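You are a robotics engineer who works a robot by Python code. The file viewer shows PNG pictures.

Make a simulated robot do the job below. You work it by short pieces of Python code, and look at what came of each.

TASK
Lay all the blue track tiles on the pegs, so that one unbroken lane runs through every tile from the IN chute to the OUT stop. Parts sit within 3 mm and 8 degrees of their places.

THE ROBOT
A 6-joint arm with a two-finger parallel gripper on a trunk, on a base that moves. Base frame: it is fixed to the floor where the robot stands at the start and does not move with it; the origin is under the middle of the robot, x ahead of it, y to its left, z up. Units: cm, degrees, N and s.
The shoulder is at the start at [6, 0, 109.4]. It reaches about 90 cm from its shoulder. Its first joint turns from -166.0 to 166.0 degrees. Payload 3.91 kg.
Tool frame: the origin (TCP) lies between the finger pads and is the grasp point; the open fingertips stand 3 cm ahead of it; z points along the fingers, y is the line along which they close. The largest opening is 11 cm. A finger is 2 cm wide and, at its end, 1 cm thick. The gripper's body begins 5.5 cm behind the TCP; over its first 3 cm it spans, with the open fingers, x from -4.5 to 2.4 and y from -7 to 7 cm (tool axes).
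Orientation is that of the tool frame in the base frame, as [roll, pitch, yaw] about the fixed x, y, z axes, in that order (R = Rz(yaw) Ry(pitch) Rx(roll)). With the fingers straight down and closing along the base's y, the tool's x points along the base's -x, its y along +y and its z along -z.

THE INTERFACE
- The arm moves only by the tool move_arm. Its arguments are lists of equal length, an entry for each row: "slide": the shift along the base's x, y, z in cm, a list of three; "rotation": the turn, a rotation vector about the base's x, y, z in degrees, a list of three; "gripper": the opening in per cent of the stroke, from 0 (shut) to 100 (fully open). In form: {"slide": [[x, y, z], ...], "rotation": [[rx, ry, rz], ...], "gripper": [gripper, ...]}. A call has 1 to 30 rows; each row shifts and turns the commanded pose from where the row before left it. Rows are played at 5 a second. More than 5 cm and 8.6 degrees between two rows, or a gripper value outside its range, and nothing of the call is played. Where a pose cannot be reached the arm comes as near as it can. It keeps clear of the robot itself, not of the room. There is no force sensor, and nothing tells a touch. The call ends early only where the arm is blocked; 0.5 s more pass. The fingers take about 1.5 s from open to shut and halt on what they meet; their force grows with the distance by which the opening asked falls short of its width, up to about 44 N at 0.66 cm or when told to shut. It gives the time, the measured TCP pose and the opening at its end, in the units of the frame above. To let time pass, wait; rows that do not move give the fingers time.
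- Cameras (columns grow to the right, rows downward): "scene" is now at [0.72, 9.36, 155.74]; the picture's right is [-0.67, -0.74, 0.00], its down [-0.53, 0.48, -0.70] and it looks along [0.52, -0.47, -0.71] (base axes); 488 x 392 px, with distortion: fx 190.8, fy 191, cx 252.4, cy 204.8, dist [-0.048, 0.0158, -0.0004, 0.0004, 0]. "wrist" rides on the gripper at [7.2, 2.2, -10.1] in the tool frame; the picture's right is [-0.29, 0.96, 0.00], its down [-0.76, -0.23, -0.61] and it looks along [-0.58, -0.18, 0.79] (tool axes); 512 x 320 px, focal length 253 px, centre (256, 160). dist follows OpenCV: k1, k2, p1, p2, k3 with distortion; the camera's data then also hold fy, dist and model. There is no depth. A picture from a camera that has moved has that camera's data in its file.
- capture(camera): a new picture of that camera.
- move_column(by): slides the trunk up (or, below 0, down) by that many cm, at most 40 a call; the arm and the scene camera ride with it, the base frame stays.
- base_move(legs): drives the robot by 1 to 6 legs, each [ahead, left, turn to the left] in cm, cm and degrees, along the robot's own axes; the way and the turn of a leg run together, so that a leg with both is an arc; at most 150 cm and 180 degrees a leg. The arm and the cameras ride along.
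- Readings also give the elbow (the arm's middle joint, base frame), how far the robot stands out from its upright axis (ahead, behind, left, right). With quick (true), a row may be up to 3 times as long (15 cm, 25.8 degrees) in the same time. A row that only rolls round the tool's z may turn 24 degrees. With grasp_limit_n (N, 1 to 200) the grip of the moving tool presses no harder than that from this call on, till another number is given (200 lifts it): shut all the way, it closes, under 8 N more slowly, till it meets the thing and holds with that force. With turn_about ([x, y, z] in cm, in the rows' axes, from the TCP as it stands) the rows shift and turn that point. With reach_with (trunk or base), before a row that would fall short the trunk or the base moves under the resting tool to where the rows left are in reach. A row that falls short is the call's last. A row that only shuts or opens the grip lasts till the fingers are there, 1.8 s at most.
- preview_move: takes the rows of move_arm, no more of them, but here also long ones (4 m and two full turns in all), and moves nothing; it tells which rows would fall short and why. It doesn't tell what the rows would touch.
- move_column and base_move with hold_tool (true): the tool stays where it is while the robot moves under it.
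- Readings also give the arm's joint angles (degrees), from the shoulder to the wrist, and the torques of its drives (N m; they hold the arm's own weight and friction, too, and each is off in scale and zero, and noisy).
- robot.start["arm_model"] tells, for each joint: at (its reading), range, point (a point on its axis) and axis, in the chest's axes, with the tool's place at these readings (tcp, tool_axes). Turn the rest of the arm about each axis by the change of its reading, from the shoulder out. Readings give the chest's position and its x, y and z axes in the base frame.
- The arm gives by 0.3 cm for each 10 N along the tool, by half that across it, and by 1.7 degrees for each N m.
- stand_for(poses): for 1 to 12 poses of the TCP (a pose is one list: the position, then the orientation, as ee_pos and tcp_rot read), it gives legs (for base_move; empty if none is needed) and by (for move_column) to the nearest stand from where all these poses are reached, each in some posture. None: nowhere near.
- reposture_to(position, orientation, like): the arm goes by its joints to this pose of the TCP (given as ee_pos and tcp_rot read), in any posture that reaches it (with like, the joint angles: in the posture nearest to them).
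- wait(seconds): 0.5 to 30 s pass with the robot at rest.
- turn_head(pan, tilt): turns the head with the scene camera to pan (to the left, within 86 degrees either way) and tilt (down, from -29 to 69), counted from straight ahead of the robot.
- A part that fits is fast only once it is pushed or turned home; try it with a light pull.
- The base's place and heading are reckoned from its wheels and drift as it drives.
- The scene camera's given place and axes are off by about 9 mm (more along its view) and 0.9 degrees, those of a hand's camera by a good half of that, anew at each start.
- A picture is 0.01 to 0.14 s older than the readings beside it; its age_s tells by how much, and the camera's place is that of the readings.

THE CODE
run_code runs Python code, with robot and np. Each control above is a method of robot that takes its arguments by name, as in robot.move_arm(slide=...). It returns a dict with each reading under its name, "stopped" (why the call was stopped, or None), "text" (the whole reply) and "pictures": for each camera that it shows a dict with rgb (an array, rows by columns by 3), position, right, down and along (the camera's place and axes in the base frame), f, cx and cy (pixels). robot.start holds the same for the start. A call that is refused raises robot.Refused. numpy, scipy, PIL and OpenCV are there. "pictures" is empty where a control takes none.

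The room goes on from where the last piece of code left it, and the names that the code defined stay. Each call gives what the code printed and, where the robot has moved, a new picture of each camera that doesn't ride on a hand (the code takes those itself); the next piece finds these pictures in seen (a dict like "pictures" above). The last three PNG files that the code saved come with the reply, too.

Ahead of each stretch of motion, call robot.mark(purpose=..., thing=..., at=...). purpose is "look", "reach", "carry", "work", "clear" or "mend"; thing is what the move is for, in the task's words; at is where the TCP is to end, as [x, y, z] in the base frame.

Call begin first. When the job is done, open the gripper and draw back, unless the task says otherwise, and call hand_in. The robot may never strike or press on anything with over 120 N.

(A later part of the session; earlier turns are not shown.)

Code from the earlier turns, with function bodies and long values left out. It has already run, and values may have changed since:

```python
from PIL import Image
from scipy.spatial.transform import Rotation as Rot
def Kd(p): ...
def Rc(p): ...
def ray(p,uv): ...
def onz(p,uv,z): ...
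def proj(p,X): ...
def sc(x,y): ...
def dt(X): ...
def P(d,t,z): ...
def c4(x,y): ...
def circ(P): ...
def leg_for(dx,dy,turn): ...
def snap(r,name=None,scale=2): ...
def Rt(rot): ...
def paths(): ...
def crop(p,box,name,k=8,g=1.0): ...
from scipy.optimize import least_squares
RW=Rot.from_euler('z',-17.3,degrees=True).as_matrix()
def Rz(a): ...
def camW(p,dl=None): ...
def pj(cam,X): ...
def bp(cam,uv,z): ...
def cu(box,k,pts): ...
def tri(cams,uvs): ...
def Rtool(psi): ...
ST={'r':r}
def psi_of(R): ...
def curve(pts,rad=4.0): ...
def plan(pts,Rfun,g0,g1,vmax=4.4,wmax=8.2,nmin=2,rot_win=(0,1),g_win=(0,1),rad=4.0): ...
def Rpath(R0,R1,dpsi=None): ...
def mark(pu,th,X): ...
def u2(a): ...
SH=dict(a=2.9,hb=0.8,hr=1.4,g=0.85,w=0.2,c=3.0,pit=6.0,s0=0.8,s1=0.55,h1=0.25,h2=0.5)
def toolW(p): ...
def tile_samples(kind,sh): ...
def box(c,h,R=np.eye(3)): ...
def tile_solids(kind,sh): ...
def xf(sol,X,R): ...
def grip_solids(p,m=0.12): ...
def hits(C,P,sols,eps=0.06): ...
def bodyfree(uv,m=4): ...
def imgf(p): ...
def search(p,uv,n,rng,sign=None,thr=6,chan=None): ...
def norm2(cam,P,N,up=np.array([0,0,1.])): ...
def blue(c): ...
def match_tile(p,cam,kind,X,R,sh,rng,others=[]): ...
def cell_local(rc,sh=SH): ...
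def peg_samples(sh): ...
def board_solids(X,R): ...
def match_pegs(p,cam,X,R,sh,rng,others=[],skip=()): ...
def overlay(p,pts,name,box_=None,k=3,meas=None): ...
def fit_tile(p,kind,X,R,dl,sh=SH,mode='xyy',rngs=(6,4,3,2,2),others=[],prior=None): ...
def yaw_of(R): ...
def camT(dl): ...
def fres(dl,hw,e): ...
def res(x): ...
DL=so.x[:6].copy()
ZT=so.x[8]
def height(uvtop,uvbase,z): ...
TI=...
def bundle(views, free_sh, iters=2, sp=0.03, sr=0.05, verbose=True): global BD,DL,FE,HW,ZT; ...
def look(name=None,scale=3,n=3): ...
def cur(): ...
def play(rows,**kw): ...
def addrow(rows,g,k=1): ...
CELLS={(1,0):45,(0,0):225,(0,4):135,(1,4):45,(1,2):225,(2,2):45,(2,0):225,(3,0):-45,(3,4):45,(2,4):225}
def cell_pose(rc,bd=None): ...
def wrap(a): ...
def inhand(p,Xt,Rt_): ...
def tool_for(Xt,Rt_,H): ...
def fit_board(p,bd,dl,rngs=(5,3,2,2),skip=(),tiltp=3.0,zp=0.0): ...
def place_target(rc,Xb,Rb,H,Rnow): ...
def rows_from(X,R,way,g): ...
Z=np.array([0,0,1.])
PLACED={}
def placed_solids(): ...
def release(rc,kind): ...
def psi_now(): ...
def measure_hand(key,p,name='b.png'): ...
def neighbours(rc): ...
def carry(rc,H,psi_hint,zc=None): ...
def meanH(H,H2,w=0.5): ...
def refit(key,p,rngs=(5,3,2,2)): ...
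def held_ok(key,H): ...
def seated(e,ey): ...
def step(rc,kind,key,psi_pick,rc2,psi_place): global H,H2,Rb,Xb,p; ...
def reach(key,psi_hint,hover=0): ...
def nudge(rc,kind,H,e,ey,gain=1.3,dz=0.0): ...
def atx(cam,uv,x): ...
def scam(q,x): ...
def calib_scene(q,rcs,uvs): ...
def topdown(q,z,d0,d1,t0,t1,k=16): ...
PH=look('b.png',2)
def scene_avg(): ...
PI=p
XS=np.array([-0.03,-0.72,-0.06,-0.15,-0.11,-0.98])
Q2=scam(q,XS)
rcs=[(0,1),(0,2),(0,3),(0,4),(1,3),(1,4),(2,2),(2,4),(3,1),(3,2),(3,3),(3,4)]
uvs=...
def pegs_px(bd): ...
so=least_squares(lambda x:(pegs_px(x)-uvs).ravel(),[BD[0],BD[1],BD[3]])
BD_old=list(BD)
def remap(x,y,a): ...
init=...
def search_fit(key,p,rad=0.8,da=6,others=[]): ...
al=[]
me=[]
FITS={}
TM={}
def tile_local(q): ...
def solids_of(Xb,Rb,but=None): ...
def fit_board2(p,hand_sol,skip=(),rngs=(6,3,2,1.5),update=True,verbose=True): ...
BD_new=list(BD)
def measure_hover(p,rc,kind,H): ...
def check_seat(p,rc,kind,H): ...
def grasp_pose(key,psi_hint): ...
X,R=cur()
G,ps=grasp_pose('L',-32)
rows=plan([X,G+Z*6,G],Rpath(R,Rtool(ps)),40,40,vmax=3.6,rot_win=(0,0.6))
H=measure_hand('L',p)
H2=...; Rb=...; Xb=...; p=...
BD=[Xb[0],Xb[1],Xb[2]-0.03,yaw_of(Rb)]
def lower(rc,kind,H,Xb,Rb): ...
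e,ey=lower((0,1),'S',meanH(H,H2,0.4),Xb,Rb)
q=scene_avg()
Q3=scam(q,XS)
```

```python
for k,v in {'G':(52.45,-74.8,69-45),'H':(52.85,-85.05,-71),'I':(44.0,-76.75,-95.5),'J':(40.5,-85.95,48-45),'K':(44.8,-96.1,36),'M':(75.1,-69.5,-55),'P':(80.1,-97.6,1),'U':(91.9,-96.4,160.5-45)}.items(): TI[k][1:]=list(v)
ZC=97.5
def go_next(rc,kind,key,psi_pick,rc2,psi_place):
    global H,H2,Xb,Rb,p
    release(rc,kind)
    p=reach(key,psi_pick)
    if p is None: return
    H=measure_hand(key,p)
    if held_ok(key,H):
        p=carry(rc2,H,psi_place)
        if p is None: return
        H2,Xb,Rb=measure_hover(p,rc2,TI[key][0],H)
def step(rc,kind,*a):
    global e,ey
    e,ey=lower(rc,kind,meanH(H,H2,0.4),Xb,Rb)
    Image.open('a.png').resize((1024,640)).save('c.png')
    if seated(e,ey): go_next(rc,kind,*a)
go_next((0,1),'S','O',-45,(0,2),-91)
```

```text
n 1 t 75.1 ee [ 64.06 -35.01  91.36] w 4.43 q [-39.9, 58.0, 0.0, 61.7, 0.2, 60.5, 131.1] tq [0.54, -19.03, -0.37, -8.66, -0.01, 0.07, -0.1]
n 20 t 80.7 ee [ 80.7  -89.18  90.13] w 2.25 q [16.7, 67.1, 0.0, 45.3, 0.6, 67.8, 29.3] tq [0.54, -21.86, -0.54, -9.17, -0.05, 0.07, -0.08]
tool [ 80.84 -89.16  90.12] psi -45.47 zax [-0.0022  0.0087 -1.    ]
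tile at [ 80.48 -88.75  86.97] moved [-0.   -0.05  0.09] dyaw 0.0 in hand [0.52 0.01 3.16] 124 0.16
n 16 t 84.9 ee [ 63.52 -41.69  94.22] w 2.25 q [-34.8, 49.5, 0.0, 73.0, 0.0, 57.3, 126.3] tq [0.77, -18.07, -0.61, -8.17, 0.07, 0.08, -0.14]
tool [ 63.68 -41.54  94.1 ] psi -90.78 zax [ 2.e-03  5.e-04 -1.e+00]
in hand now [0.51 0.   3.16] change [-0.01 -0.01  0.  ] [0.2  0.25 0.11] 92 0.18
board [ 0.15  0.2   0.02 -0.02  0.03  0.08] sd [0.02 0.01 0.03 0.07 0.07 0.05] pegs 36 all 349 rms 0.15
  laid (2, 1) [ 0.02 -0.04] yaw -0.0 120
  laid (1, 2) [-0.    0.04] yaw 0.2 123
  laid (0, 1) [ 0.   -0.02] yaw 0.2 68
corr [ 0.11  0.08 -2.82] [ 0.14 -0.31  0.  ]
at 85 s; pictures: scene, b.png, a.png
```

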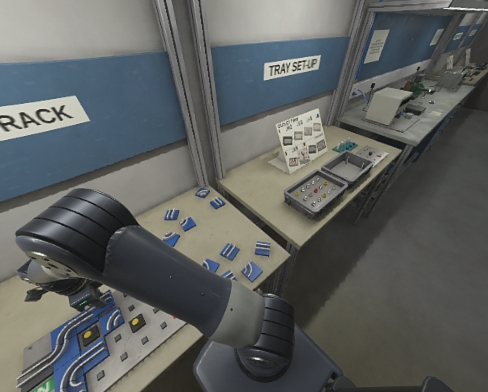

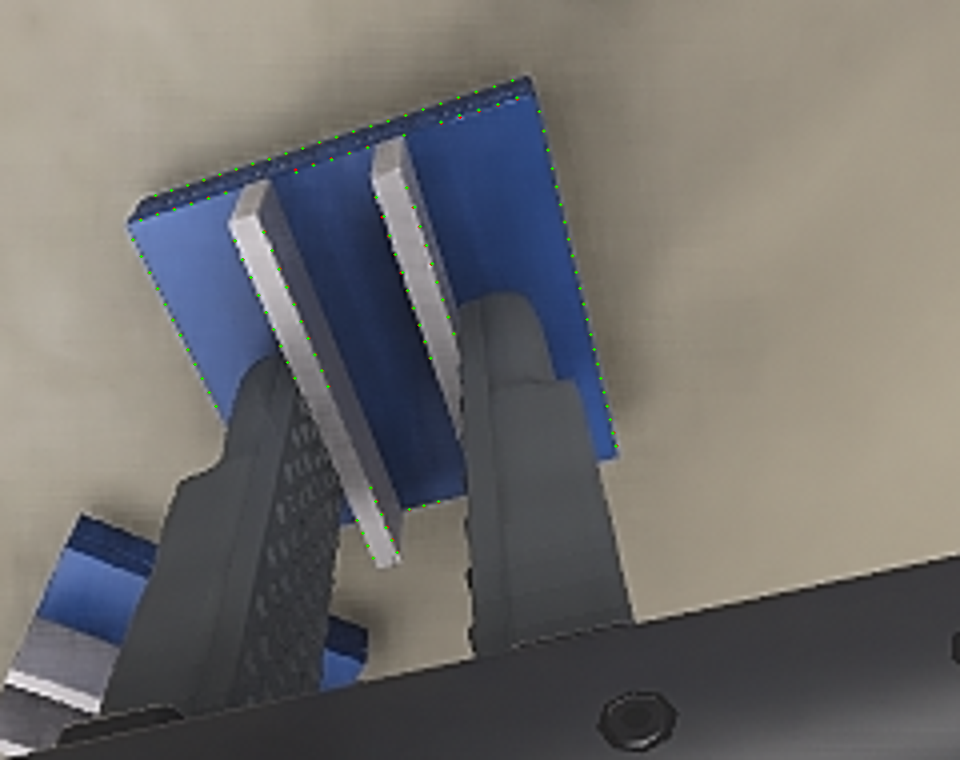

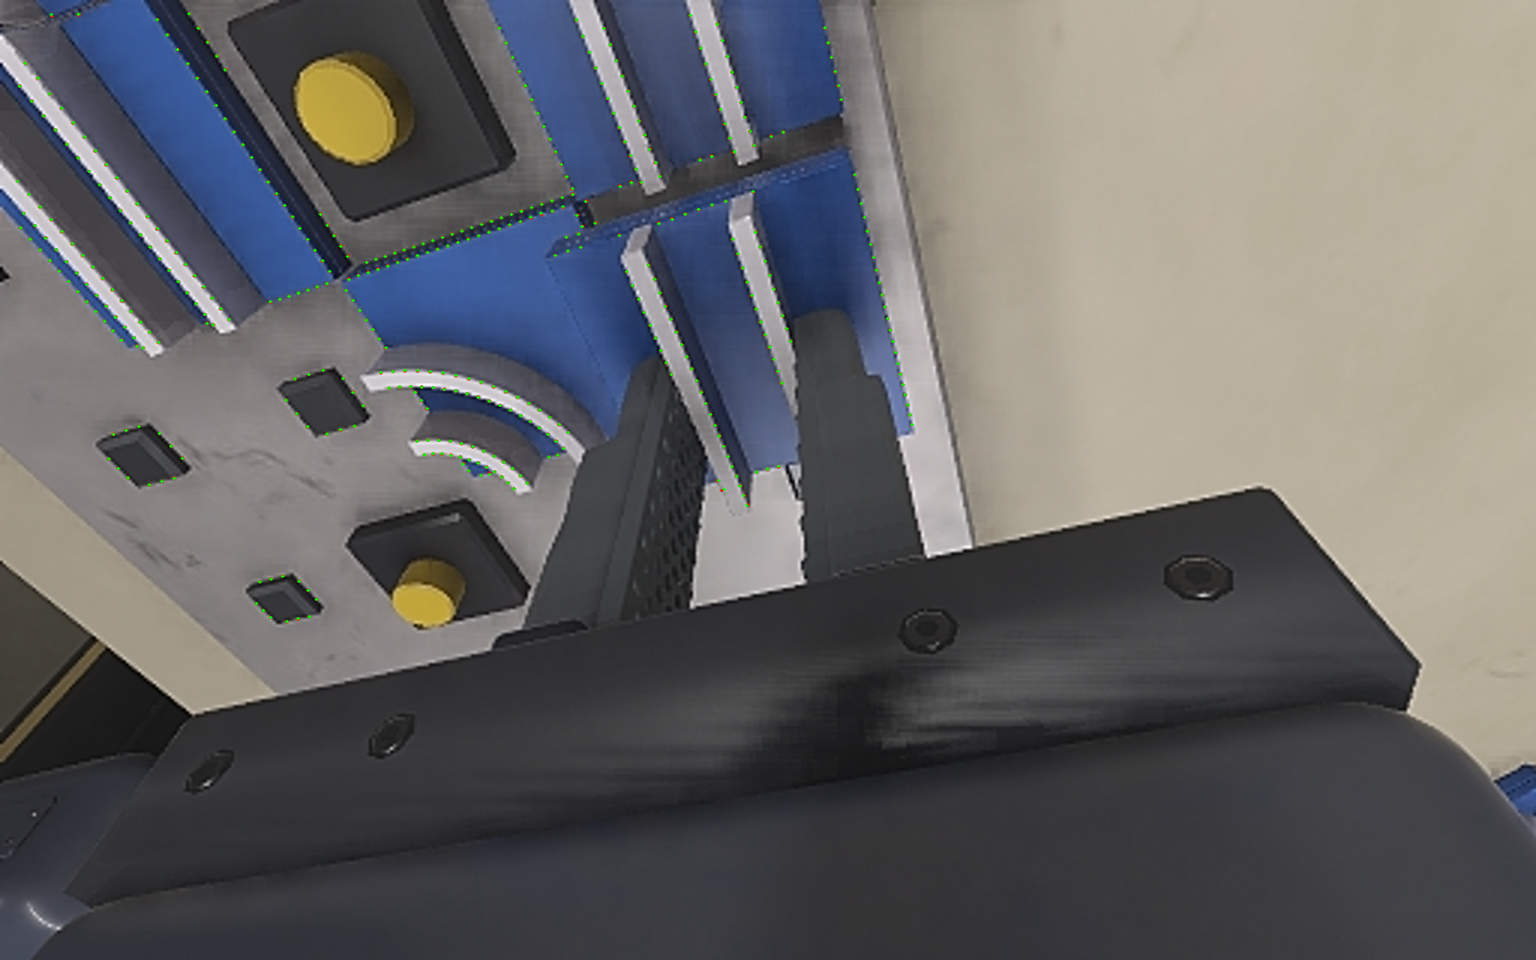

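```python
BD[0]+=0.06; BD[1]+=0.14; BD[2]+=0.01
def release(rc,kind):
    X,R=cur(); mark('clear','blue track tile',X)
    play(dict(slide=[[0,0,0]],rotation=[[0,0,0]],gripper=[max(40,ST['r']['width']/11.02*100+12)])); PLACED[rc]=kind
    p=look(); Xb_,Rb_,ib=fit_board2(p,[],rngs=(4,2,1.5),update=False); ST['off']=(p,ib['x'][:3])
def cur():
    X,R=toolW(ST['p'])
    if 'off' in ST and ST['off'][0] is ST['p']: X=X-ST['off'][1]
    return X,R
step((0,2),'S','Q',-41,(0,3),-91)
```

```text
n 6 t 86.4 ee [ 63.68 -41.66  91.3 ] w 2.25 q [-34.7, 52.2, 0.0, 73.7, 0.1, 53.5, 126.2] tq [0.17, -18.27, -0.44, -7.4, -0.15, -0.04, -0.02]
tool [ 63.67 -41.54  91.26] psi -90.84 zax [ 0.0057  0.0054 -1.    ]
board [-0.    0.   -0.03 -0.05  0.09  0.02] sd [0.01 0.01 0.02 0.08 0.06 0.05] pegs 32 all 295 rms 0.16
tile in hand [0.51 0.01 3.16] 97 0.2 | seat err [-0.03 -0.01  0.02] yaw 0.07
n 1 t 87.2 ee [ 63.69 -41.65  91.31] w 4.44 q [-34.8, 52.3, 0.0, 73.6, 0.1, 53.6, 126.3] tq [0.53, -17.72, -0.65, -7.56, -0.01, 0.07, -0.1]
tool [ 63.67 -41.51  91.26] psi -90.84 zax [ 0.005   0.0041 -1.    ]
board [-0.01 -0.   -0.05 -0.03  0.11 -0.01] sd [0.01 0.01 0.02 0.07 0.05 0.04] pegs 41 all 410 rms 0.34
n 17 t 92.3 ee [ 88.43 -76.61  90.3 ] w 2.24 q [4.5, 78.3, 0.0, 21.7, 0.3, 80.1, 37.2] tq [0.35, -23.45, -0.64, -10.32, 0.02, 0.19, -0.11]
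tool [ 88.25 -76.49  90.19] psi -41.05 zax [-0.0027  0.0046 -1.    ]
tile at [ 88.29 -76.5   86.88] moved [-0.15 -0.01  0.  ] dyaw 0.1 in hand [-0.05  0.01  3.31] 119 0.18
n 13 t 95.4 ee [ 63.72 -47.11  94.36] w 2.23 q [-29.7, 45.9, 0.0, 79.5, -0.1, 54.4, 121.5] tq [0.62, -16.49, -0.38, -8.47, -0.07, 0.17, -0.11]
tool [ 63.96 -47.09  94.26] psi -91.16 zax [ 1.4e-03 -9.0e-04 -1.0e+00]
in hand now [-0.06  0.01  3.33] change [-0.01 -0.    0.03] [ 0.01  0.05 -0.06] 107 0.21
board [ 0.13 -0.12 -0.13 -0.12  0.11  0.05] sd [0.01 0.01 0.03 0.08 0.08 0.05] pegs 61 all 240 rms 0.18
  laid (1, 2) [0.01 0.04] yaw 0.0 109
  laid (0, 2) [-0.01 -0.01] yaw 0.0 68
corr [-0.18  0.02 -2.95] [0.17 0.07 0.2 ]
at 95 s; pictures: scene, c.png, b.png, a.png
```

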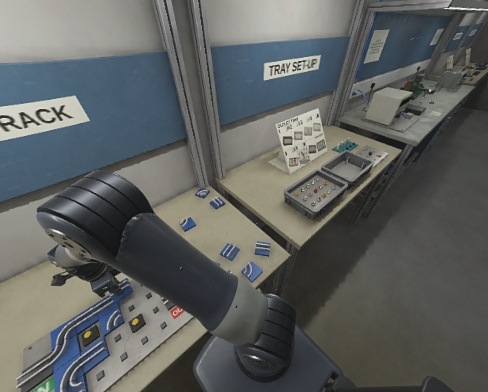

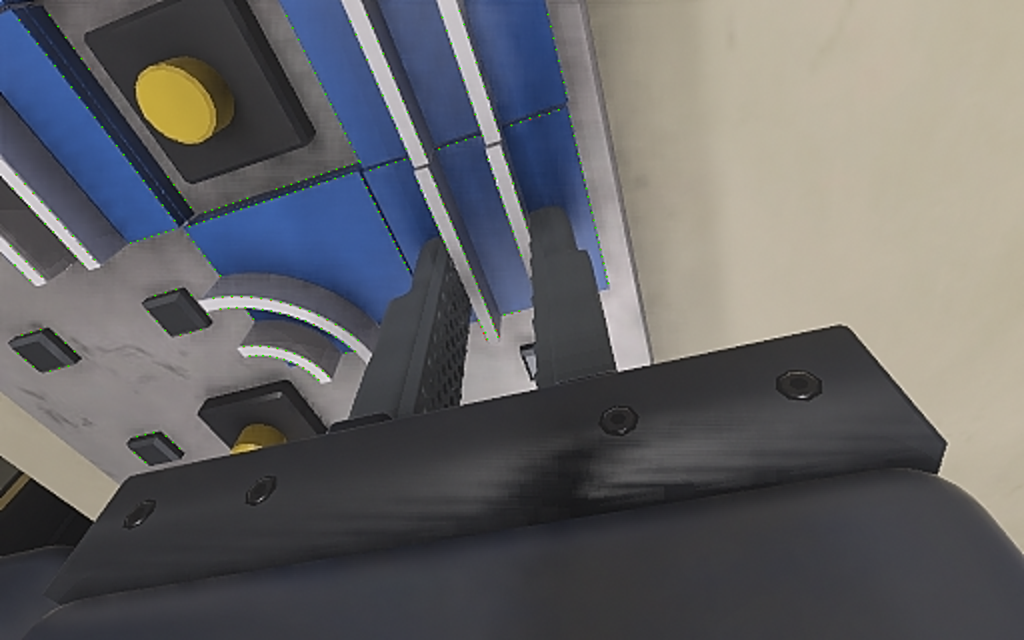

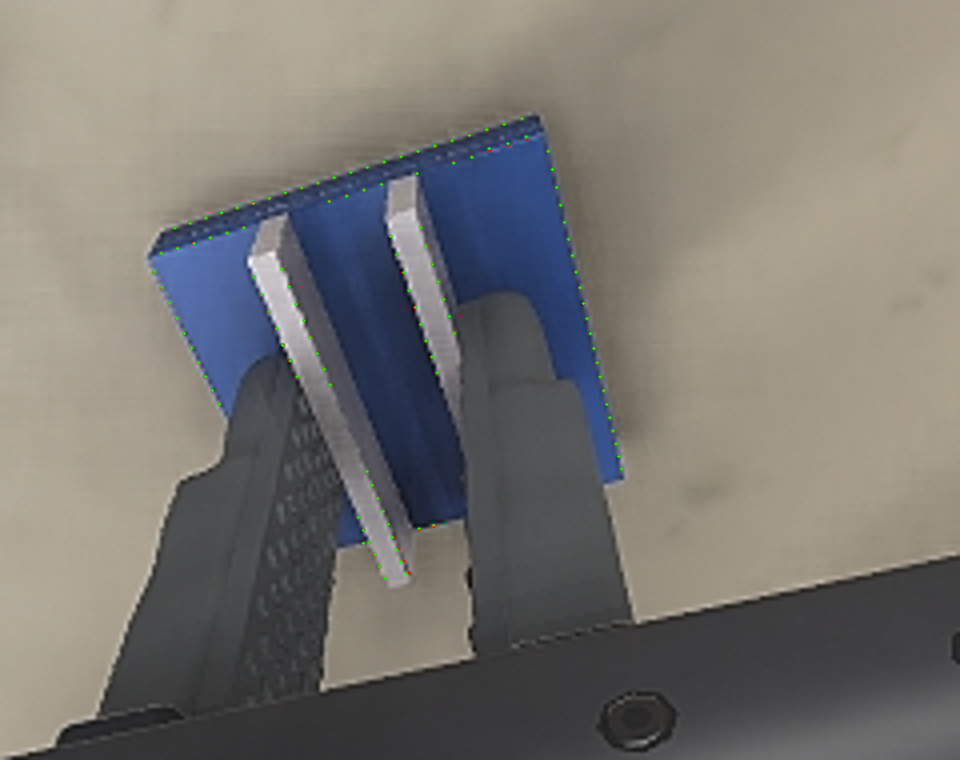

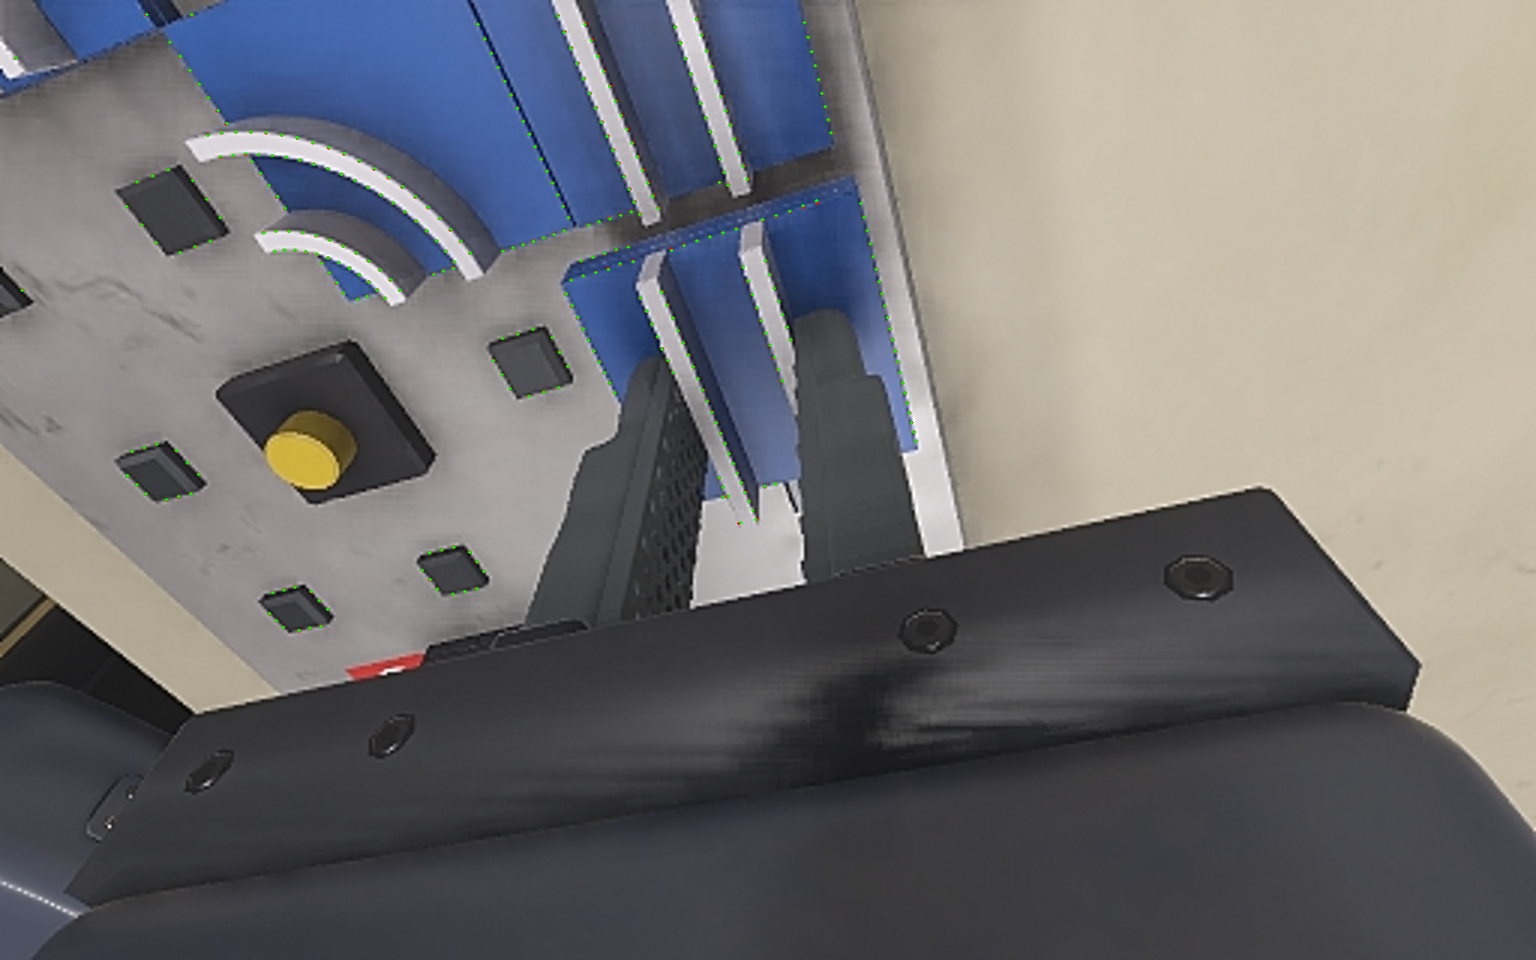

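```python
step((0,3),'S','N',-49,(2,2),-46)
```

```text
n 6 t 96.7 ee [ 63.65 -47.08  91.55] w 2.23 q [-29.6, 48.8, 0.0, 80.5, 0.3, 50.4, 120.9] tq [0.1, -14.59, -0.65, -6.89, -0.1, -0.29, -0.06]
tool [ 63.72 -46.83  91.47] psi -90.75 zax [ 0.0053  0.0054 -1.    ]
board [ 0.09  0.13  0.   -0.09 -0.17  0.15] sd [0.01 0.01 0.02 0.07 0.07 0.05] pegs 50 all 226 rms 0.14
tile in hand [-0.06  0.01  3.32] 103 0.18 | seat err [ 0.01 -0.    0.03] yaw 0.11
n 1 t 97.5 ee [ 63.65 -47.    91.37] w 4.42 q [-29.7, 48.9, 0.0, 80.5, 0.3, 50.2, 121.0] tq [0.47, -16.74, -0.67, -7.29, 0.02, 0.06, -0.12]
tool [ 63.52 -47.    91.18] psi -90.87 zax [ 0.0018  0.0046 -1.    ]
board [-0.11 -0.04 -0.09 -0.12 -0.01  0.05] sd [0.01 0.01 0.01 0.06 0.05 0.04] pegs 45 all 345 rms 0.22
n 15 t 102.5 ee [ 78.96 -78.59  90.32] w 2.58 q [7.0, 60.9, 0.0, 57.6, 0.3, 61.7, 42.9] tq [0.24, -20.16, -0.61, -8.9, -0.09, 0.13, -0.06]
tool [ 78.98 -78.44  90.35] psi -49.26 zax [-0.0031  0.0041 -1.    ]
tile at [ 77.86 -79.29  86.86] moved [-0.05  0.12 -0.02] dyaw -0.1 in hand [ 0.06 -1.4   3.49] 106 0.11
n 15 t 106.5 ee [ 52.67 -40.14  94.5 ] w 2.57 q [-44.5, 40.5, 0.0, 89.7, 0.0, 49.6, 90.8] tq [0.68, -14.75, -0.48, -7.67, 0.04, 0.07, -0.12]
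tool [ 52.65 -40.19  94.45] psi -45.63 zax [ 1.2e-03 -4.0e-04 -1.0e+00]
in hand now [ 0.04 -1.41  3.52] change [-0.02 -0.01  0.03] [0.26 0.22 0.01] 92 0.2
board [ 0.01 -0.13  0.05 -0.08 -0.06  0.08] sd [0.   0.01 0.01 0.07 0.06 0.03] pegs 40 all 431 rms 0.16
  laid (0, 0) [ 0.   -0.01] yaw 0.2 53
  laid (2, 1) [ 0.02 -0.03] yaw -0.1 100
  laid (1, 2) [0.02 0.04] yaw 0.2 51
  laid (0, 1) [ 0.01 -0.06] yaw 0.3 135
  laid (0, 2) [ 0. -0.] yaw 0.7 51
corr [ 0.11  0.16 -2.76] [ 0.19 -0.14  0.25]
at 107 s; pictures: scene, c.png, b.png, a.png
```

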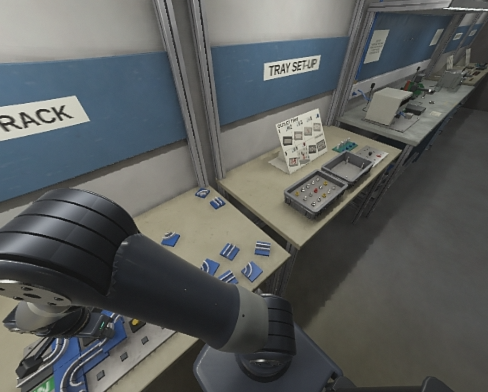

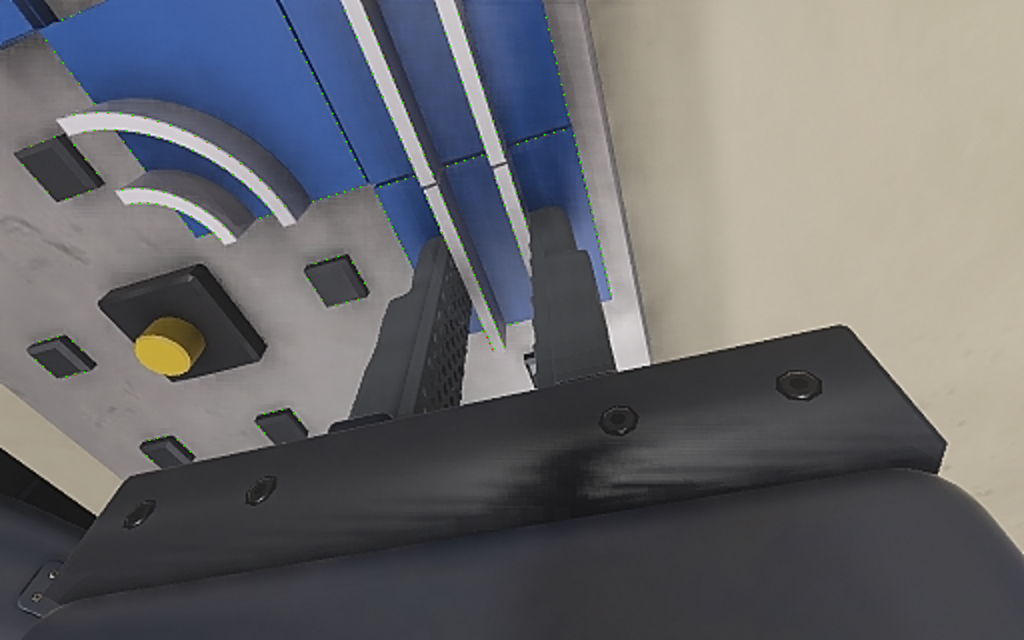

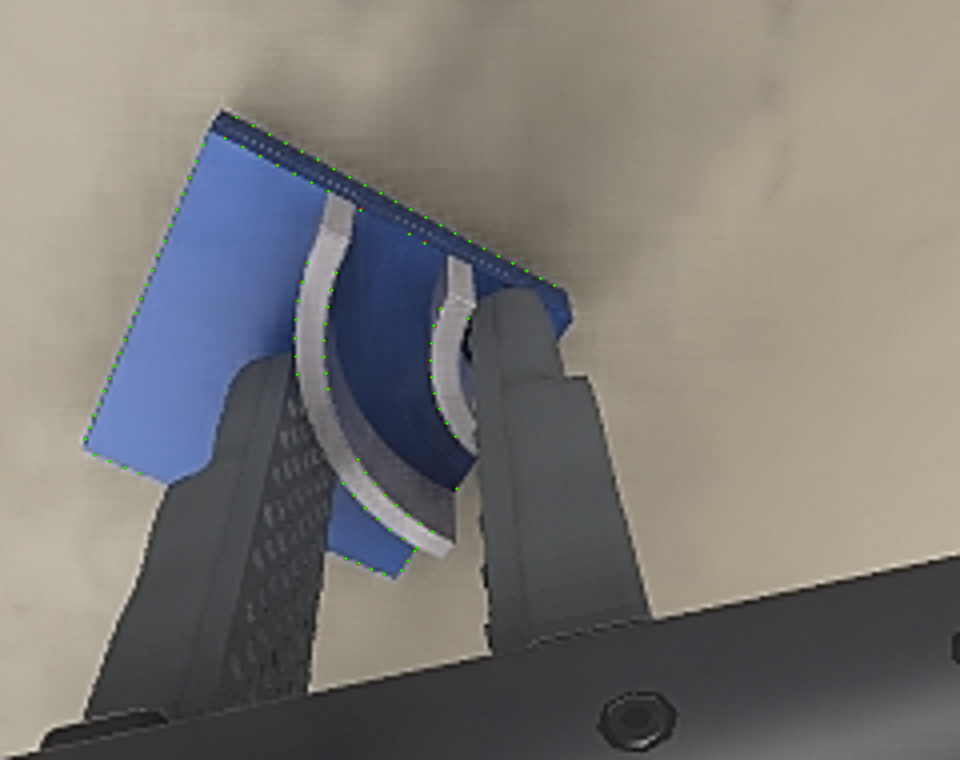

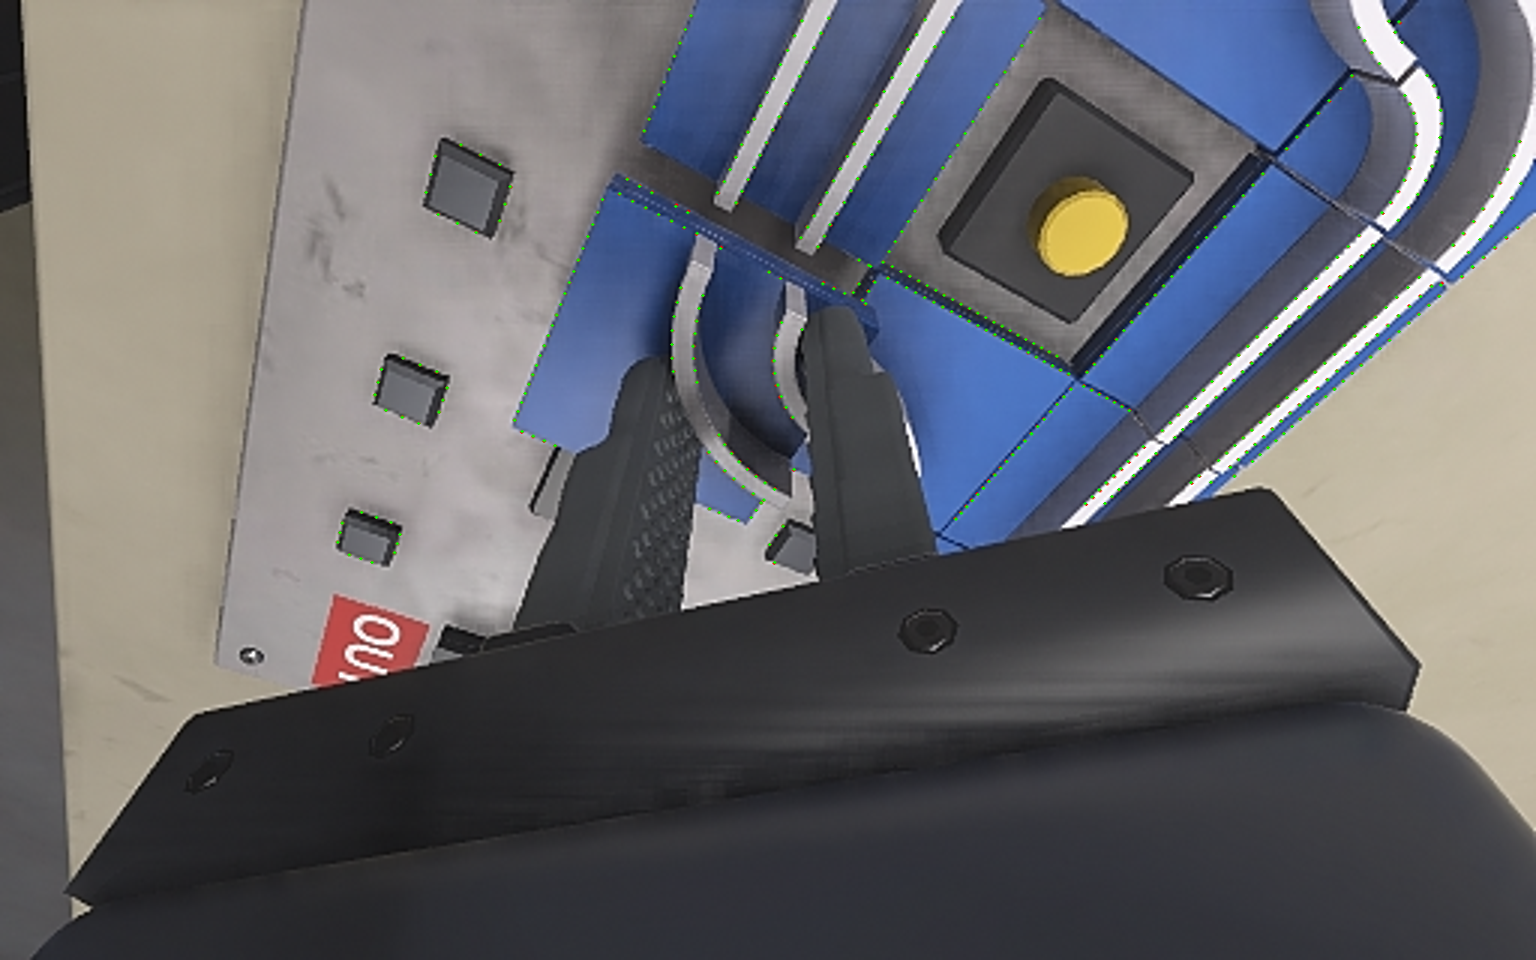

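```python
e,ey=lower((2,2),'C',meanH(H,H2,0.4),Xb,Rb)
Image.open('a.png').resize((1024,640)).save('c.png')
if seated(e,ey):
    release((2,2),'C')
    X,R=cur(); G,ps=grasp_pose('P',0); mark('reach','blue track tile',G)
    Xh=G+Z*10.5
    rows=plan([X,[X[0],X[1],99],Xh],Rpath(R,Rtool(ps),ps-psi_now()),40,40,rot_win=(0.1,0.95),rad=3)
    t=robot.preview_move(**rows)['text']; print(t)
    if 'every row' in t:
        play(rows); PJ=p=look('a.png')
        al=[];me=[]
        for k in 'PU':
            b=search_fit(k,p,0.5,4)
            if b: al.append(b[2]['uv']); me.append(b[2]['m']); FITS[k]=b
        overlay(p,np.vstack(al),'b.png',(150,20,400,220),5,np.vstack(me))
```

```text
n 6 t 108.1 ee [ 52.9  -39.98  91.61] w 2.57 q [-44.2, 44.0, 0.0, 89.8, 0.6, 46.2, 89.6] tq [0.37, -15.19, -0.53, -6.68, -0.01, 0.22, -0.11]
tool [ 52.84 -39.96  91.48] psi -45.17 zax [-0.0058  0.0055 -1.    ]
board [ 0.02 -0.02 -0.13 -0.02 -0.04  0.07] sd [0.   0.   0.01 0.06 0.05 0.03] pegs 36 all 333 rms 0.14
tile in hand [ 0.05 -1.4   3.49] 82 0.15 | seat err [ 0.04 -0.02  0.  ] yaw 0.16
n 1 t 108.6 ee [ 52.89 -39.96  91.64] w 4.46 q [-44.3, 44.0, 0.0, 89.7, 0.6, 46.3, 89.7] tq [0.83, -15.53, -0.49, -6.89, 0.08, 0.09, -0.16]
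tool [ 52.82 -39.94  91.51] psi -45.16 zax [-0.0059  0.0041 -1.    ]
board [ 0.02 -0.01 -0.13  0.01 -0.01  0.07] sd [0.   0.   0.01 0.06 0.04 0.02] pegs 36 all 437 rms 0.20
every row is in reach
n 19 t 113.5 ee [ 80.26 -97.72 100.89] w 4.46 q [24.0, 64.1, 0.0, 31.9, 0.3, 84.0, -24.2] tq [0.19, -20.85, -0.59, -10.19, -0.06, 0.14, -0.04]
tool [ 80.28 -97.74 100.76] psi 0.87 zax [ 0.0016  0.0042 -1.    ]
P [ 79.99 -97.91  86.88] -1.5 was [ 80.1 -97.6   1. ] 149 0.14
U [ 92.13 -96.47  86.88] 114.9 was [ 91.9 -96.4 115.5] 73 0.14
at 114 s; pictures: scene, c.png, a.png, b.png
```

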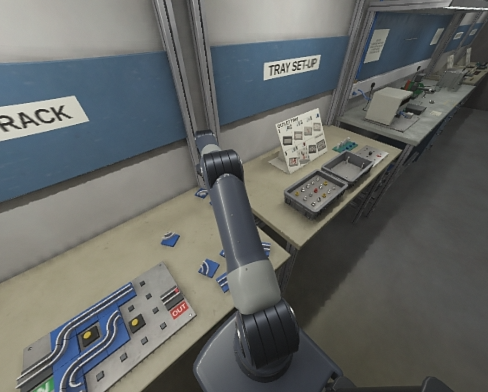

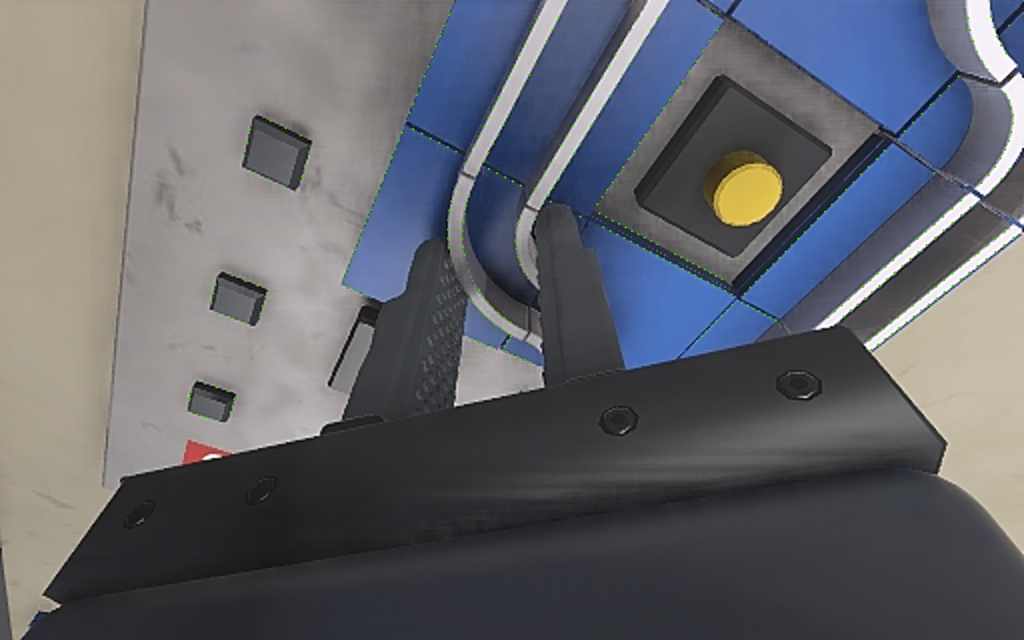

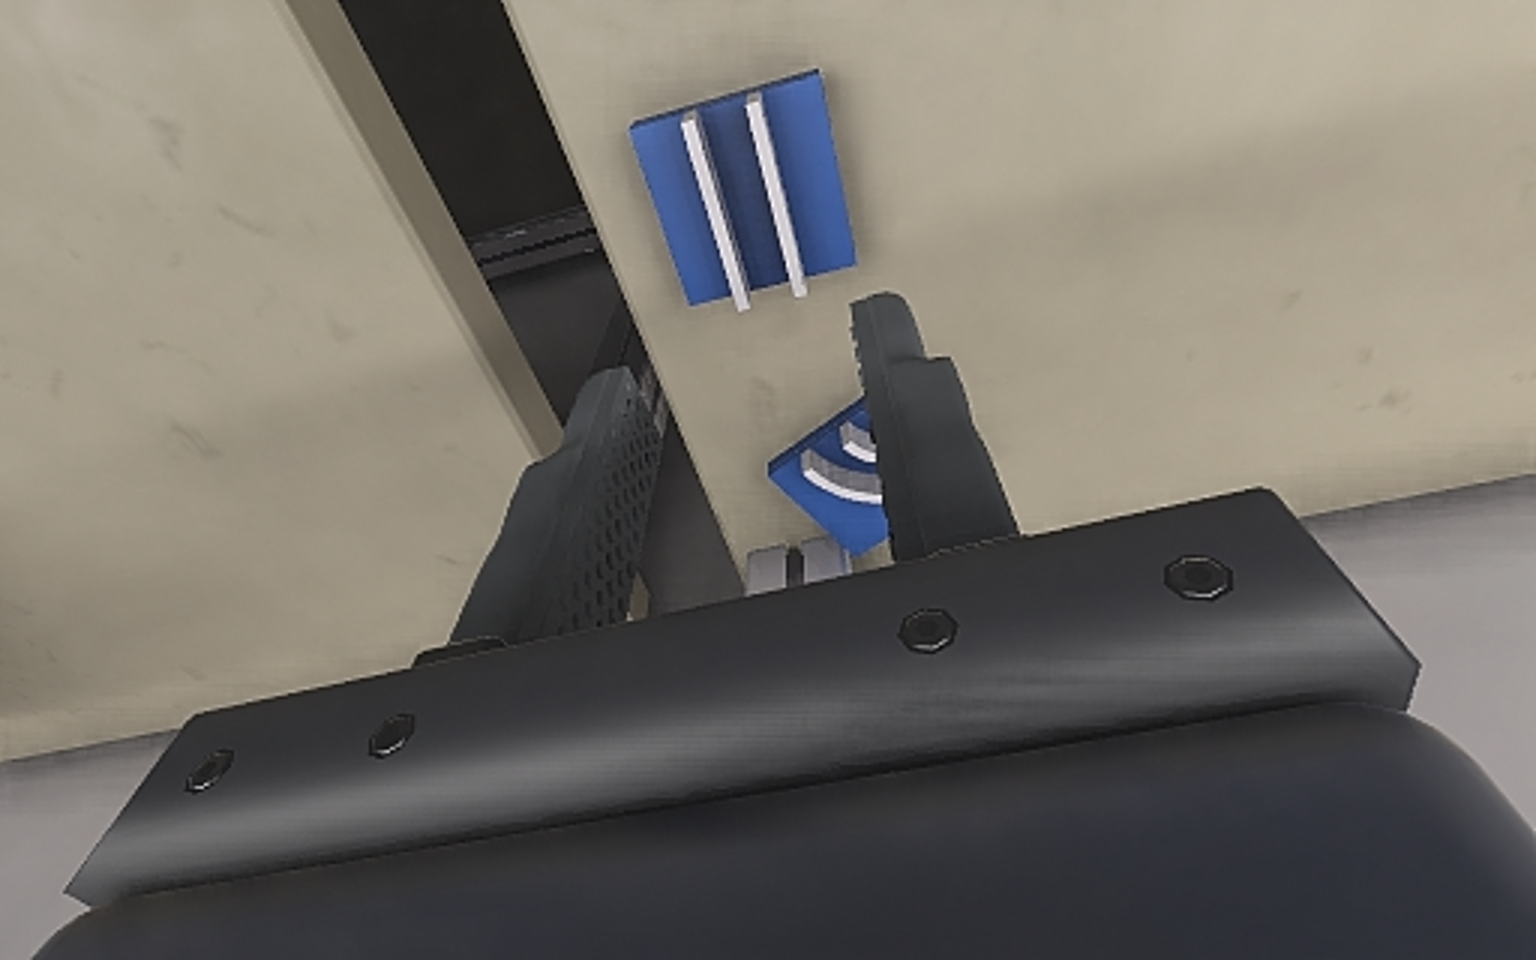

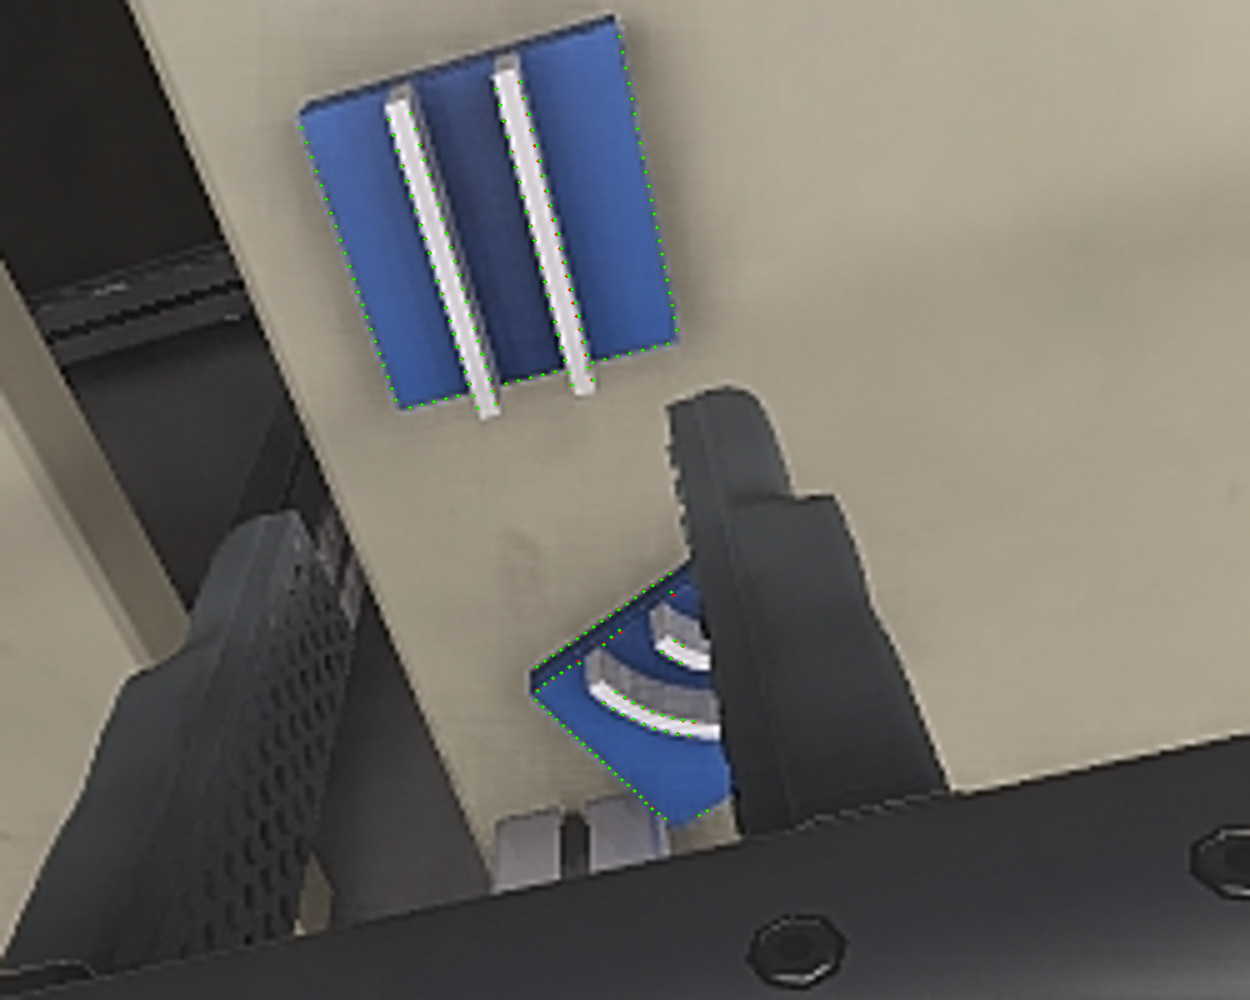

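```python
for k in 'PU':
    b=FITS[k]; TI[k][1:]=[b[0][0],b[0][1],yaw_of(b[1])]
cj=camW(PJ,DL); ZTAB=ZT-SH['hb']
print('upright foot',bp(cj,cu((150,20),5,[(498,818),(558,808),(590,803),(636,797)]),ZTAB).round(1).tolist())
print('wall',bp(cj,cu((0,0),3,[(1305,519),(1535,474)]),ZTAB).round(1).tolist(),'table edge',bp(cj,cu((0,0),3,[(502,0),(745,590)]),ZTAB).round(1).tolist())
print('U corners',[(np.array([TI['U'][1],TI['U'][2],0])+u2(TI['U'][3]+45+a)*4.165).round(1)[:2].tolist() for a in (0,90,180,270)])
X,R=cur(); G,ps=grasp_pose('P',0); mark('reach','blue track tile',G)
rows=plan([X,G+Z*5,G],Rpath(R,Rtool(ps)),40,40,vmax=3.6,rot_win=(0,0.6)); addrow(rows,40); addrow(rows,0)
play(rows); p=look(); H=measure_hand('P',p)
if held_ok('P',H):
    p=carry((1,3),H,-91)
    H2,Xb,Rb=measure_hover(p,(1,3),'S',H)
```

```text
upright foot [[95.2, -102.6, 85.9], [95.3, -100.9, 85.9], [95.4, -100.0, 85.9], [95.5, -98.8, 85.9]]
wall [[100.1, -78.6, 85.9], [100.1, -69.7, 85.9]] table edge [[73.0, -103.1, 85.9], [97.5, -103.5, 85.9]]
U corners [[88.2, -95.0], [90.7, -100.4], [96.0, -97.9], [93.6, -92.6]]
n 8 t 116.4 ee [ 79.88 -97.87  90.16] w 2.21 q [24.2, 70.7, 0.0, 37.8, 0.0, 71.6, -22.2] tq [0.1, -22.01, -0.66, -10.14, -0.12, 0.19, -0.04]
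tool [ 79.97 -97.83  90.24] psi -1.38 zax [-0.0029  0.0011 -1.    ]
tile at [ 80.11 -97.81  87.05] moved [0.12 0.1  0.17] dyaw 0.2 in hand [-0.15  0.01  3.19] 112 0.15
n 17 t 120.8 ee [ 57.61 -46.84  94.12] w 2.2 q [-33.8, 40.3, 0.0, 90.9, 0.2, 48.8, 125.1] tq [0.83, -14.8, -0.56, -6.94, 0.07, -0.01, -0.12]
tool [ 57.47 -46.9   94.  ] psi -90.83 zax [-3.6e-03 -1.0e-04 -1.0e+00]
in hand now [-0.16  0.01  3.19] change [-0.01 -0.01  0.  ] [ 0.44  0.14 -0.12] 92 0.22
board [ 0.01 -0.09 -0.05 -0.14 -0.02  0.06] sd [0.01 0.01 0.01 0.08 0.06 0.04] pegs 48 all 395 rms 0.24
  laid (1, 2) [0.02 0.04] yaw 0.1 67
  laid (0, 3) [ 0.01 -0.01] yaw 0.1 144
  laid (2, 2) [ 0.02 -0.02] yaw 0.1 113
corr [ 0.16  0.05 -2.74] [-0.11 -0.72 -0.03]
at 121 s; pictures: scene, b.png, a.png
```

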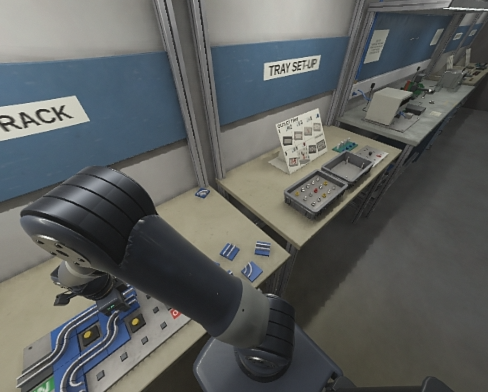

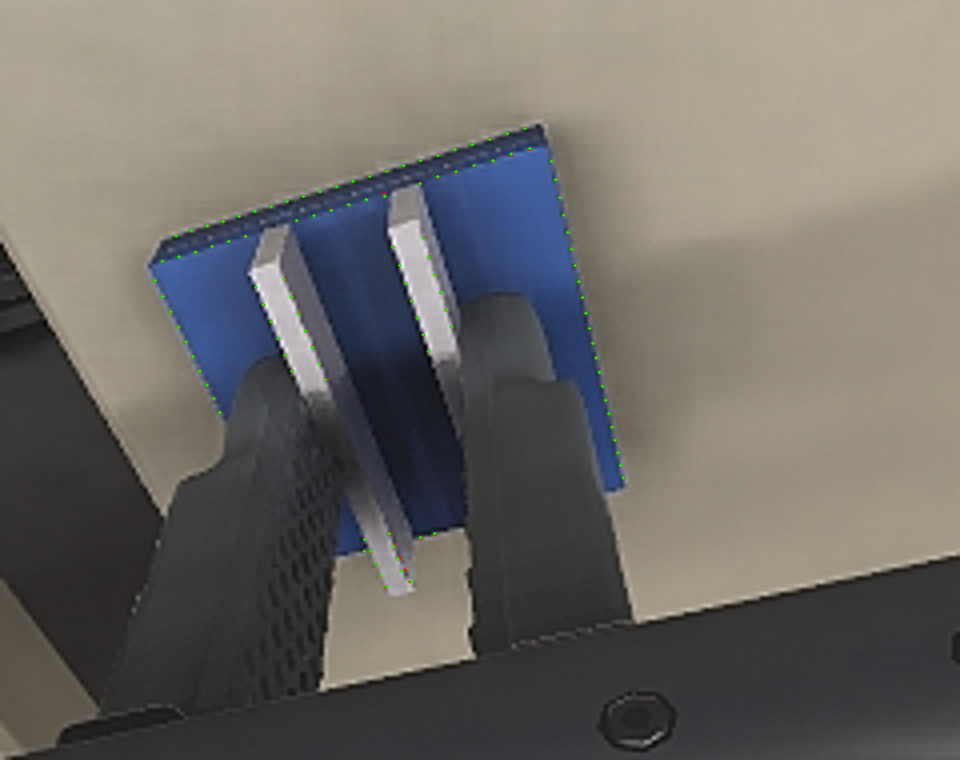

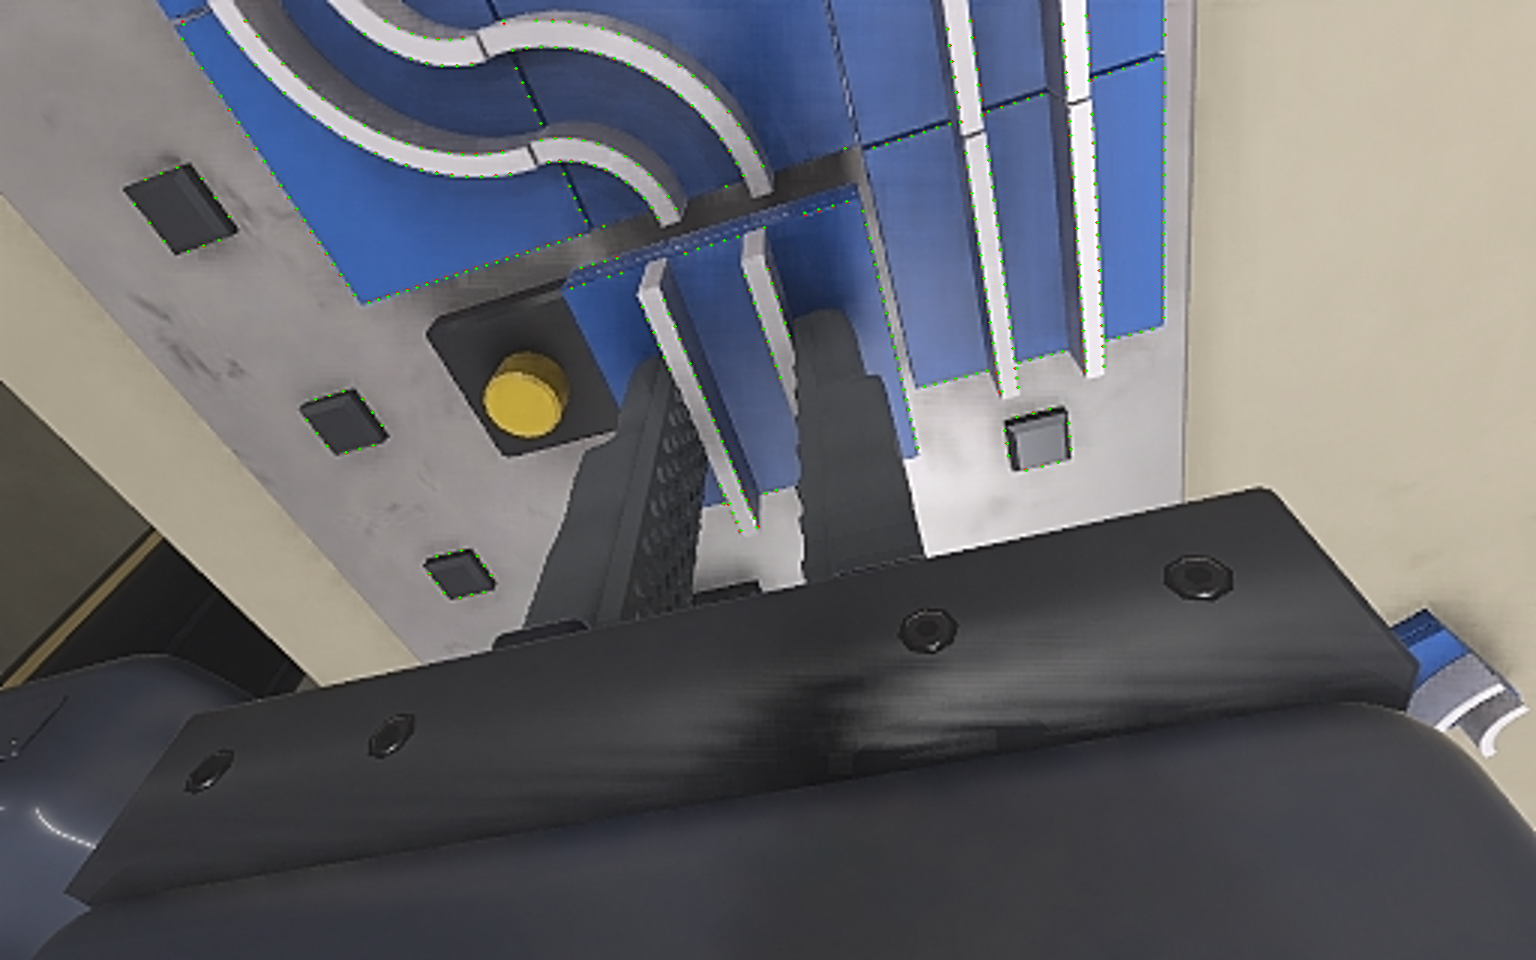

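```python
step((1,3),'S','H',-71,(3,1),-91)
```

```text
n 6 t 122.3 ee [ 57.75 -46.87  91.51] w 2.2 q [-34.0, 43.4, 0.0, 91.6, -0.3, 44.6, 125.7] tq [0.19, -14.85, -0.42, -7.15, -0.03, -0.02, -0.02]
tool [ 57.54 -46.8   91.28] psi -90.80 zax [ 7.1e-03 -3.0e-04 -1.0e+00]
board [-0.05 -0.02 -0.16 -0.16  0.04  0.1 ] sd [0.   0.   0.01 0.06 0.04 0.03] pegs 38 all 397 rms 0.18
tile in hand [-0.2  -0.01  3.25] 110 0.41 | seat err [-0.06 -0.06  0.08] yaw -0.18
n 1 t 123.1 ee [ 57.59 -46.78  91.38] w 4.45 q [-34.0, 43.5, 0.0, 91.5, -0.4, 44.6, 125.8] tq [0.43, -14.93, -0.71, -6.38, -0.04, 0.04, -0.1]
tool [ 57.52 -46.82  91.34] psi -90.69 zax [ 0.0076 -0.0016 -1.    ]
board [-0.06 -0.08 -0.01 -0.2  -0.02  0.2 ] sd [0.   0.   0.01 0.06 0.04 0.03] pegs 36 all 520 rms 0.28
n 16 t 127.9 ee [ 52.84 -85.25  90.35] w 2.24 q [22.8, 35.7, 0.0, 111.3, 0.0, 33.1, 49.2] tq [0.4, -11.6, -0.69, -3.61, -0.08, 0.05, -0.11]
tool [ 52.84 -85.1   90.32] psi -71.24 zax [-0.0033  0.0018 -1.    ]
tile at [ 52.76 -84.86  86.96] moved [-0.09  0.19  0.07] dyaw -0.0 in hand [0.25 0.02 3.36] 121 0.17
n 16 t 131.7 ee [ 45.4  -35.49  94.57] w 2.23 q [-55.2, 39.5, 0.0, 91.4, 0.5, 49.0, 146.3] tq [0.72, -15.07, -0.55, -7.59, -0.08, 0.1, -0.09]
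tool [ 45.45 -35.48  94.45] psi -90.68 zax [-0.0064  0.0028 -1.    ]
in hand now [0.23 0.02 3.38] change [-0.02 -0.    0.02] [0.09 0.08 0.01] 104 0.21
board [-0.05 -0.08  0.05  0.07  0.07  0.14] sd [0.01 0.01 0.03 0.06 0.08 0.03] pegs 10 all 565 rms 0.32
corr [ 0.3   0.39 -2.91] [-0.01 -0.24 -0.12]
at 132 s; pictures: scene, c.png, b.png, a.png
```

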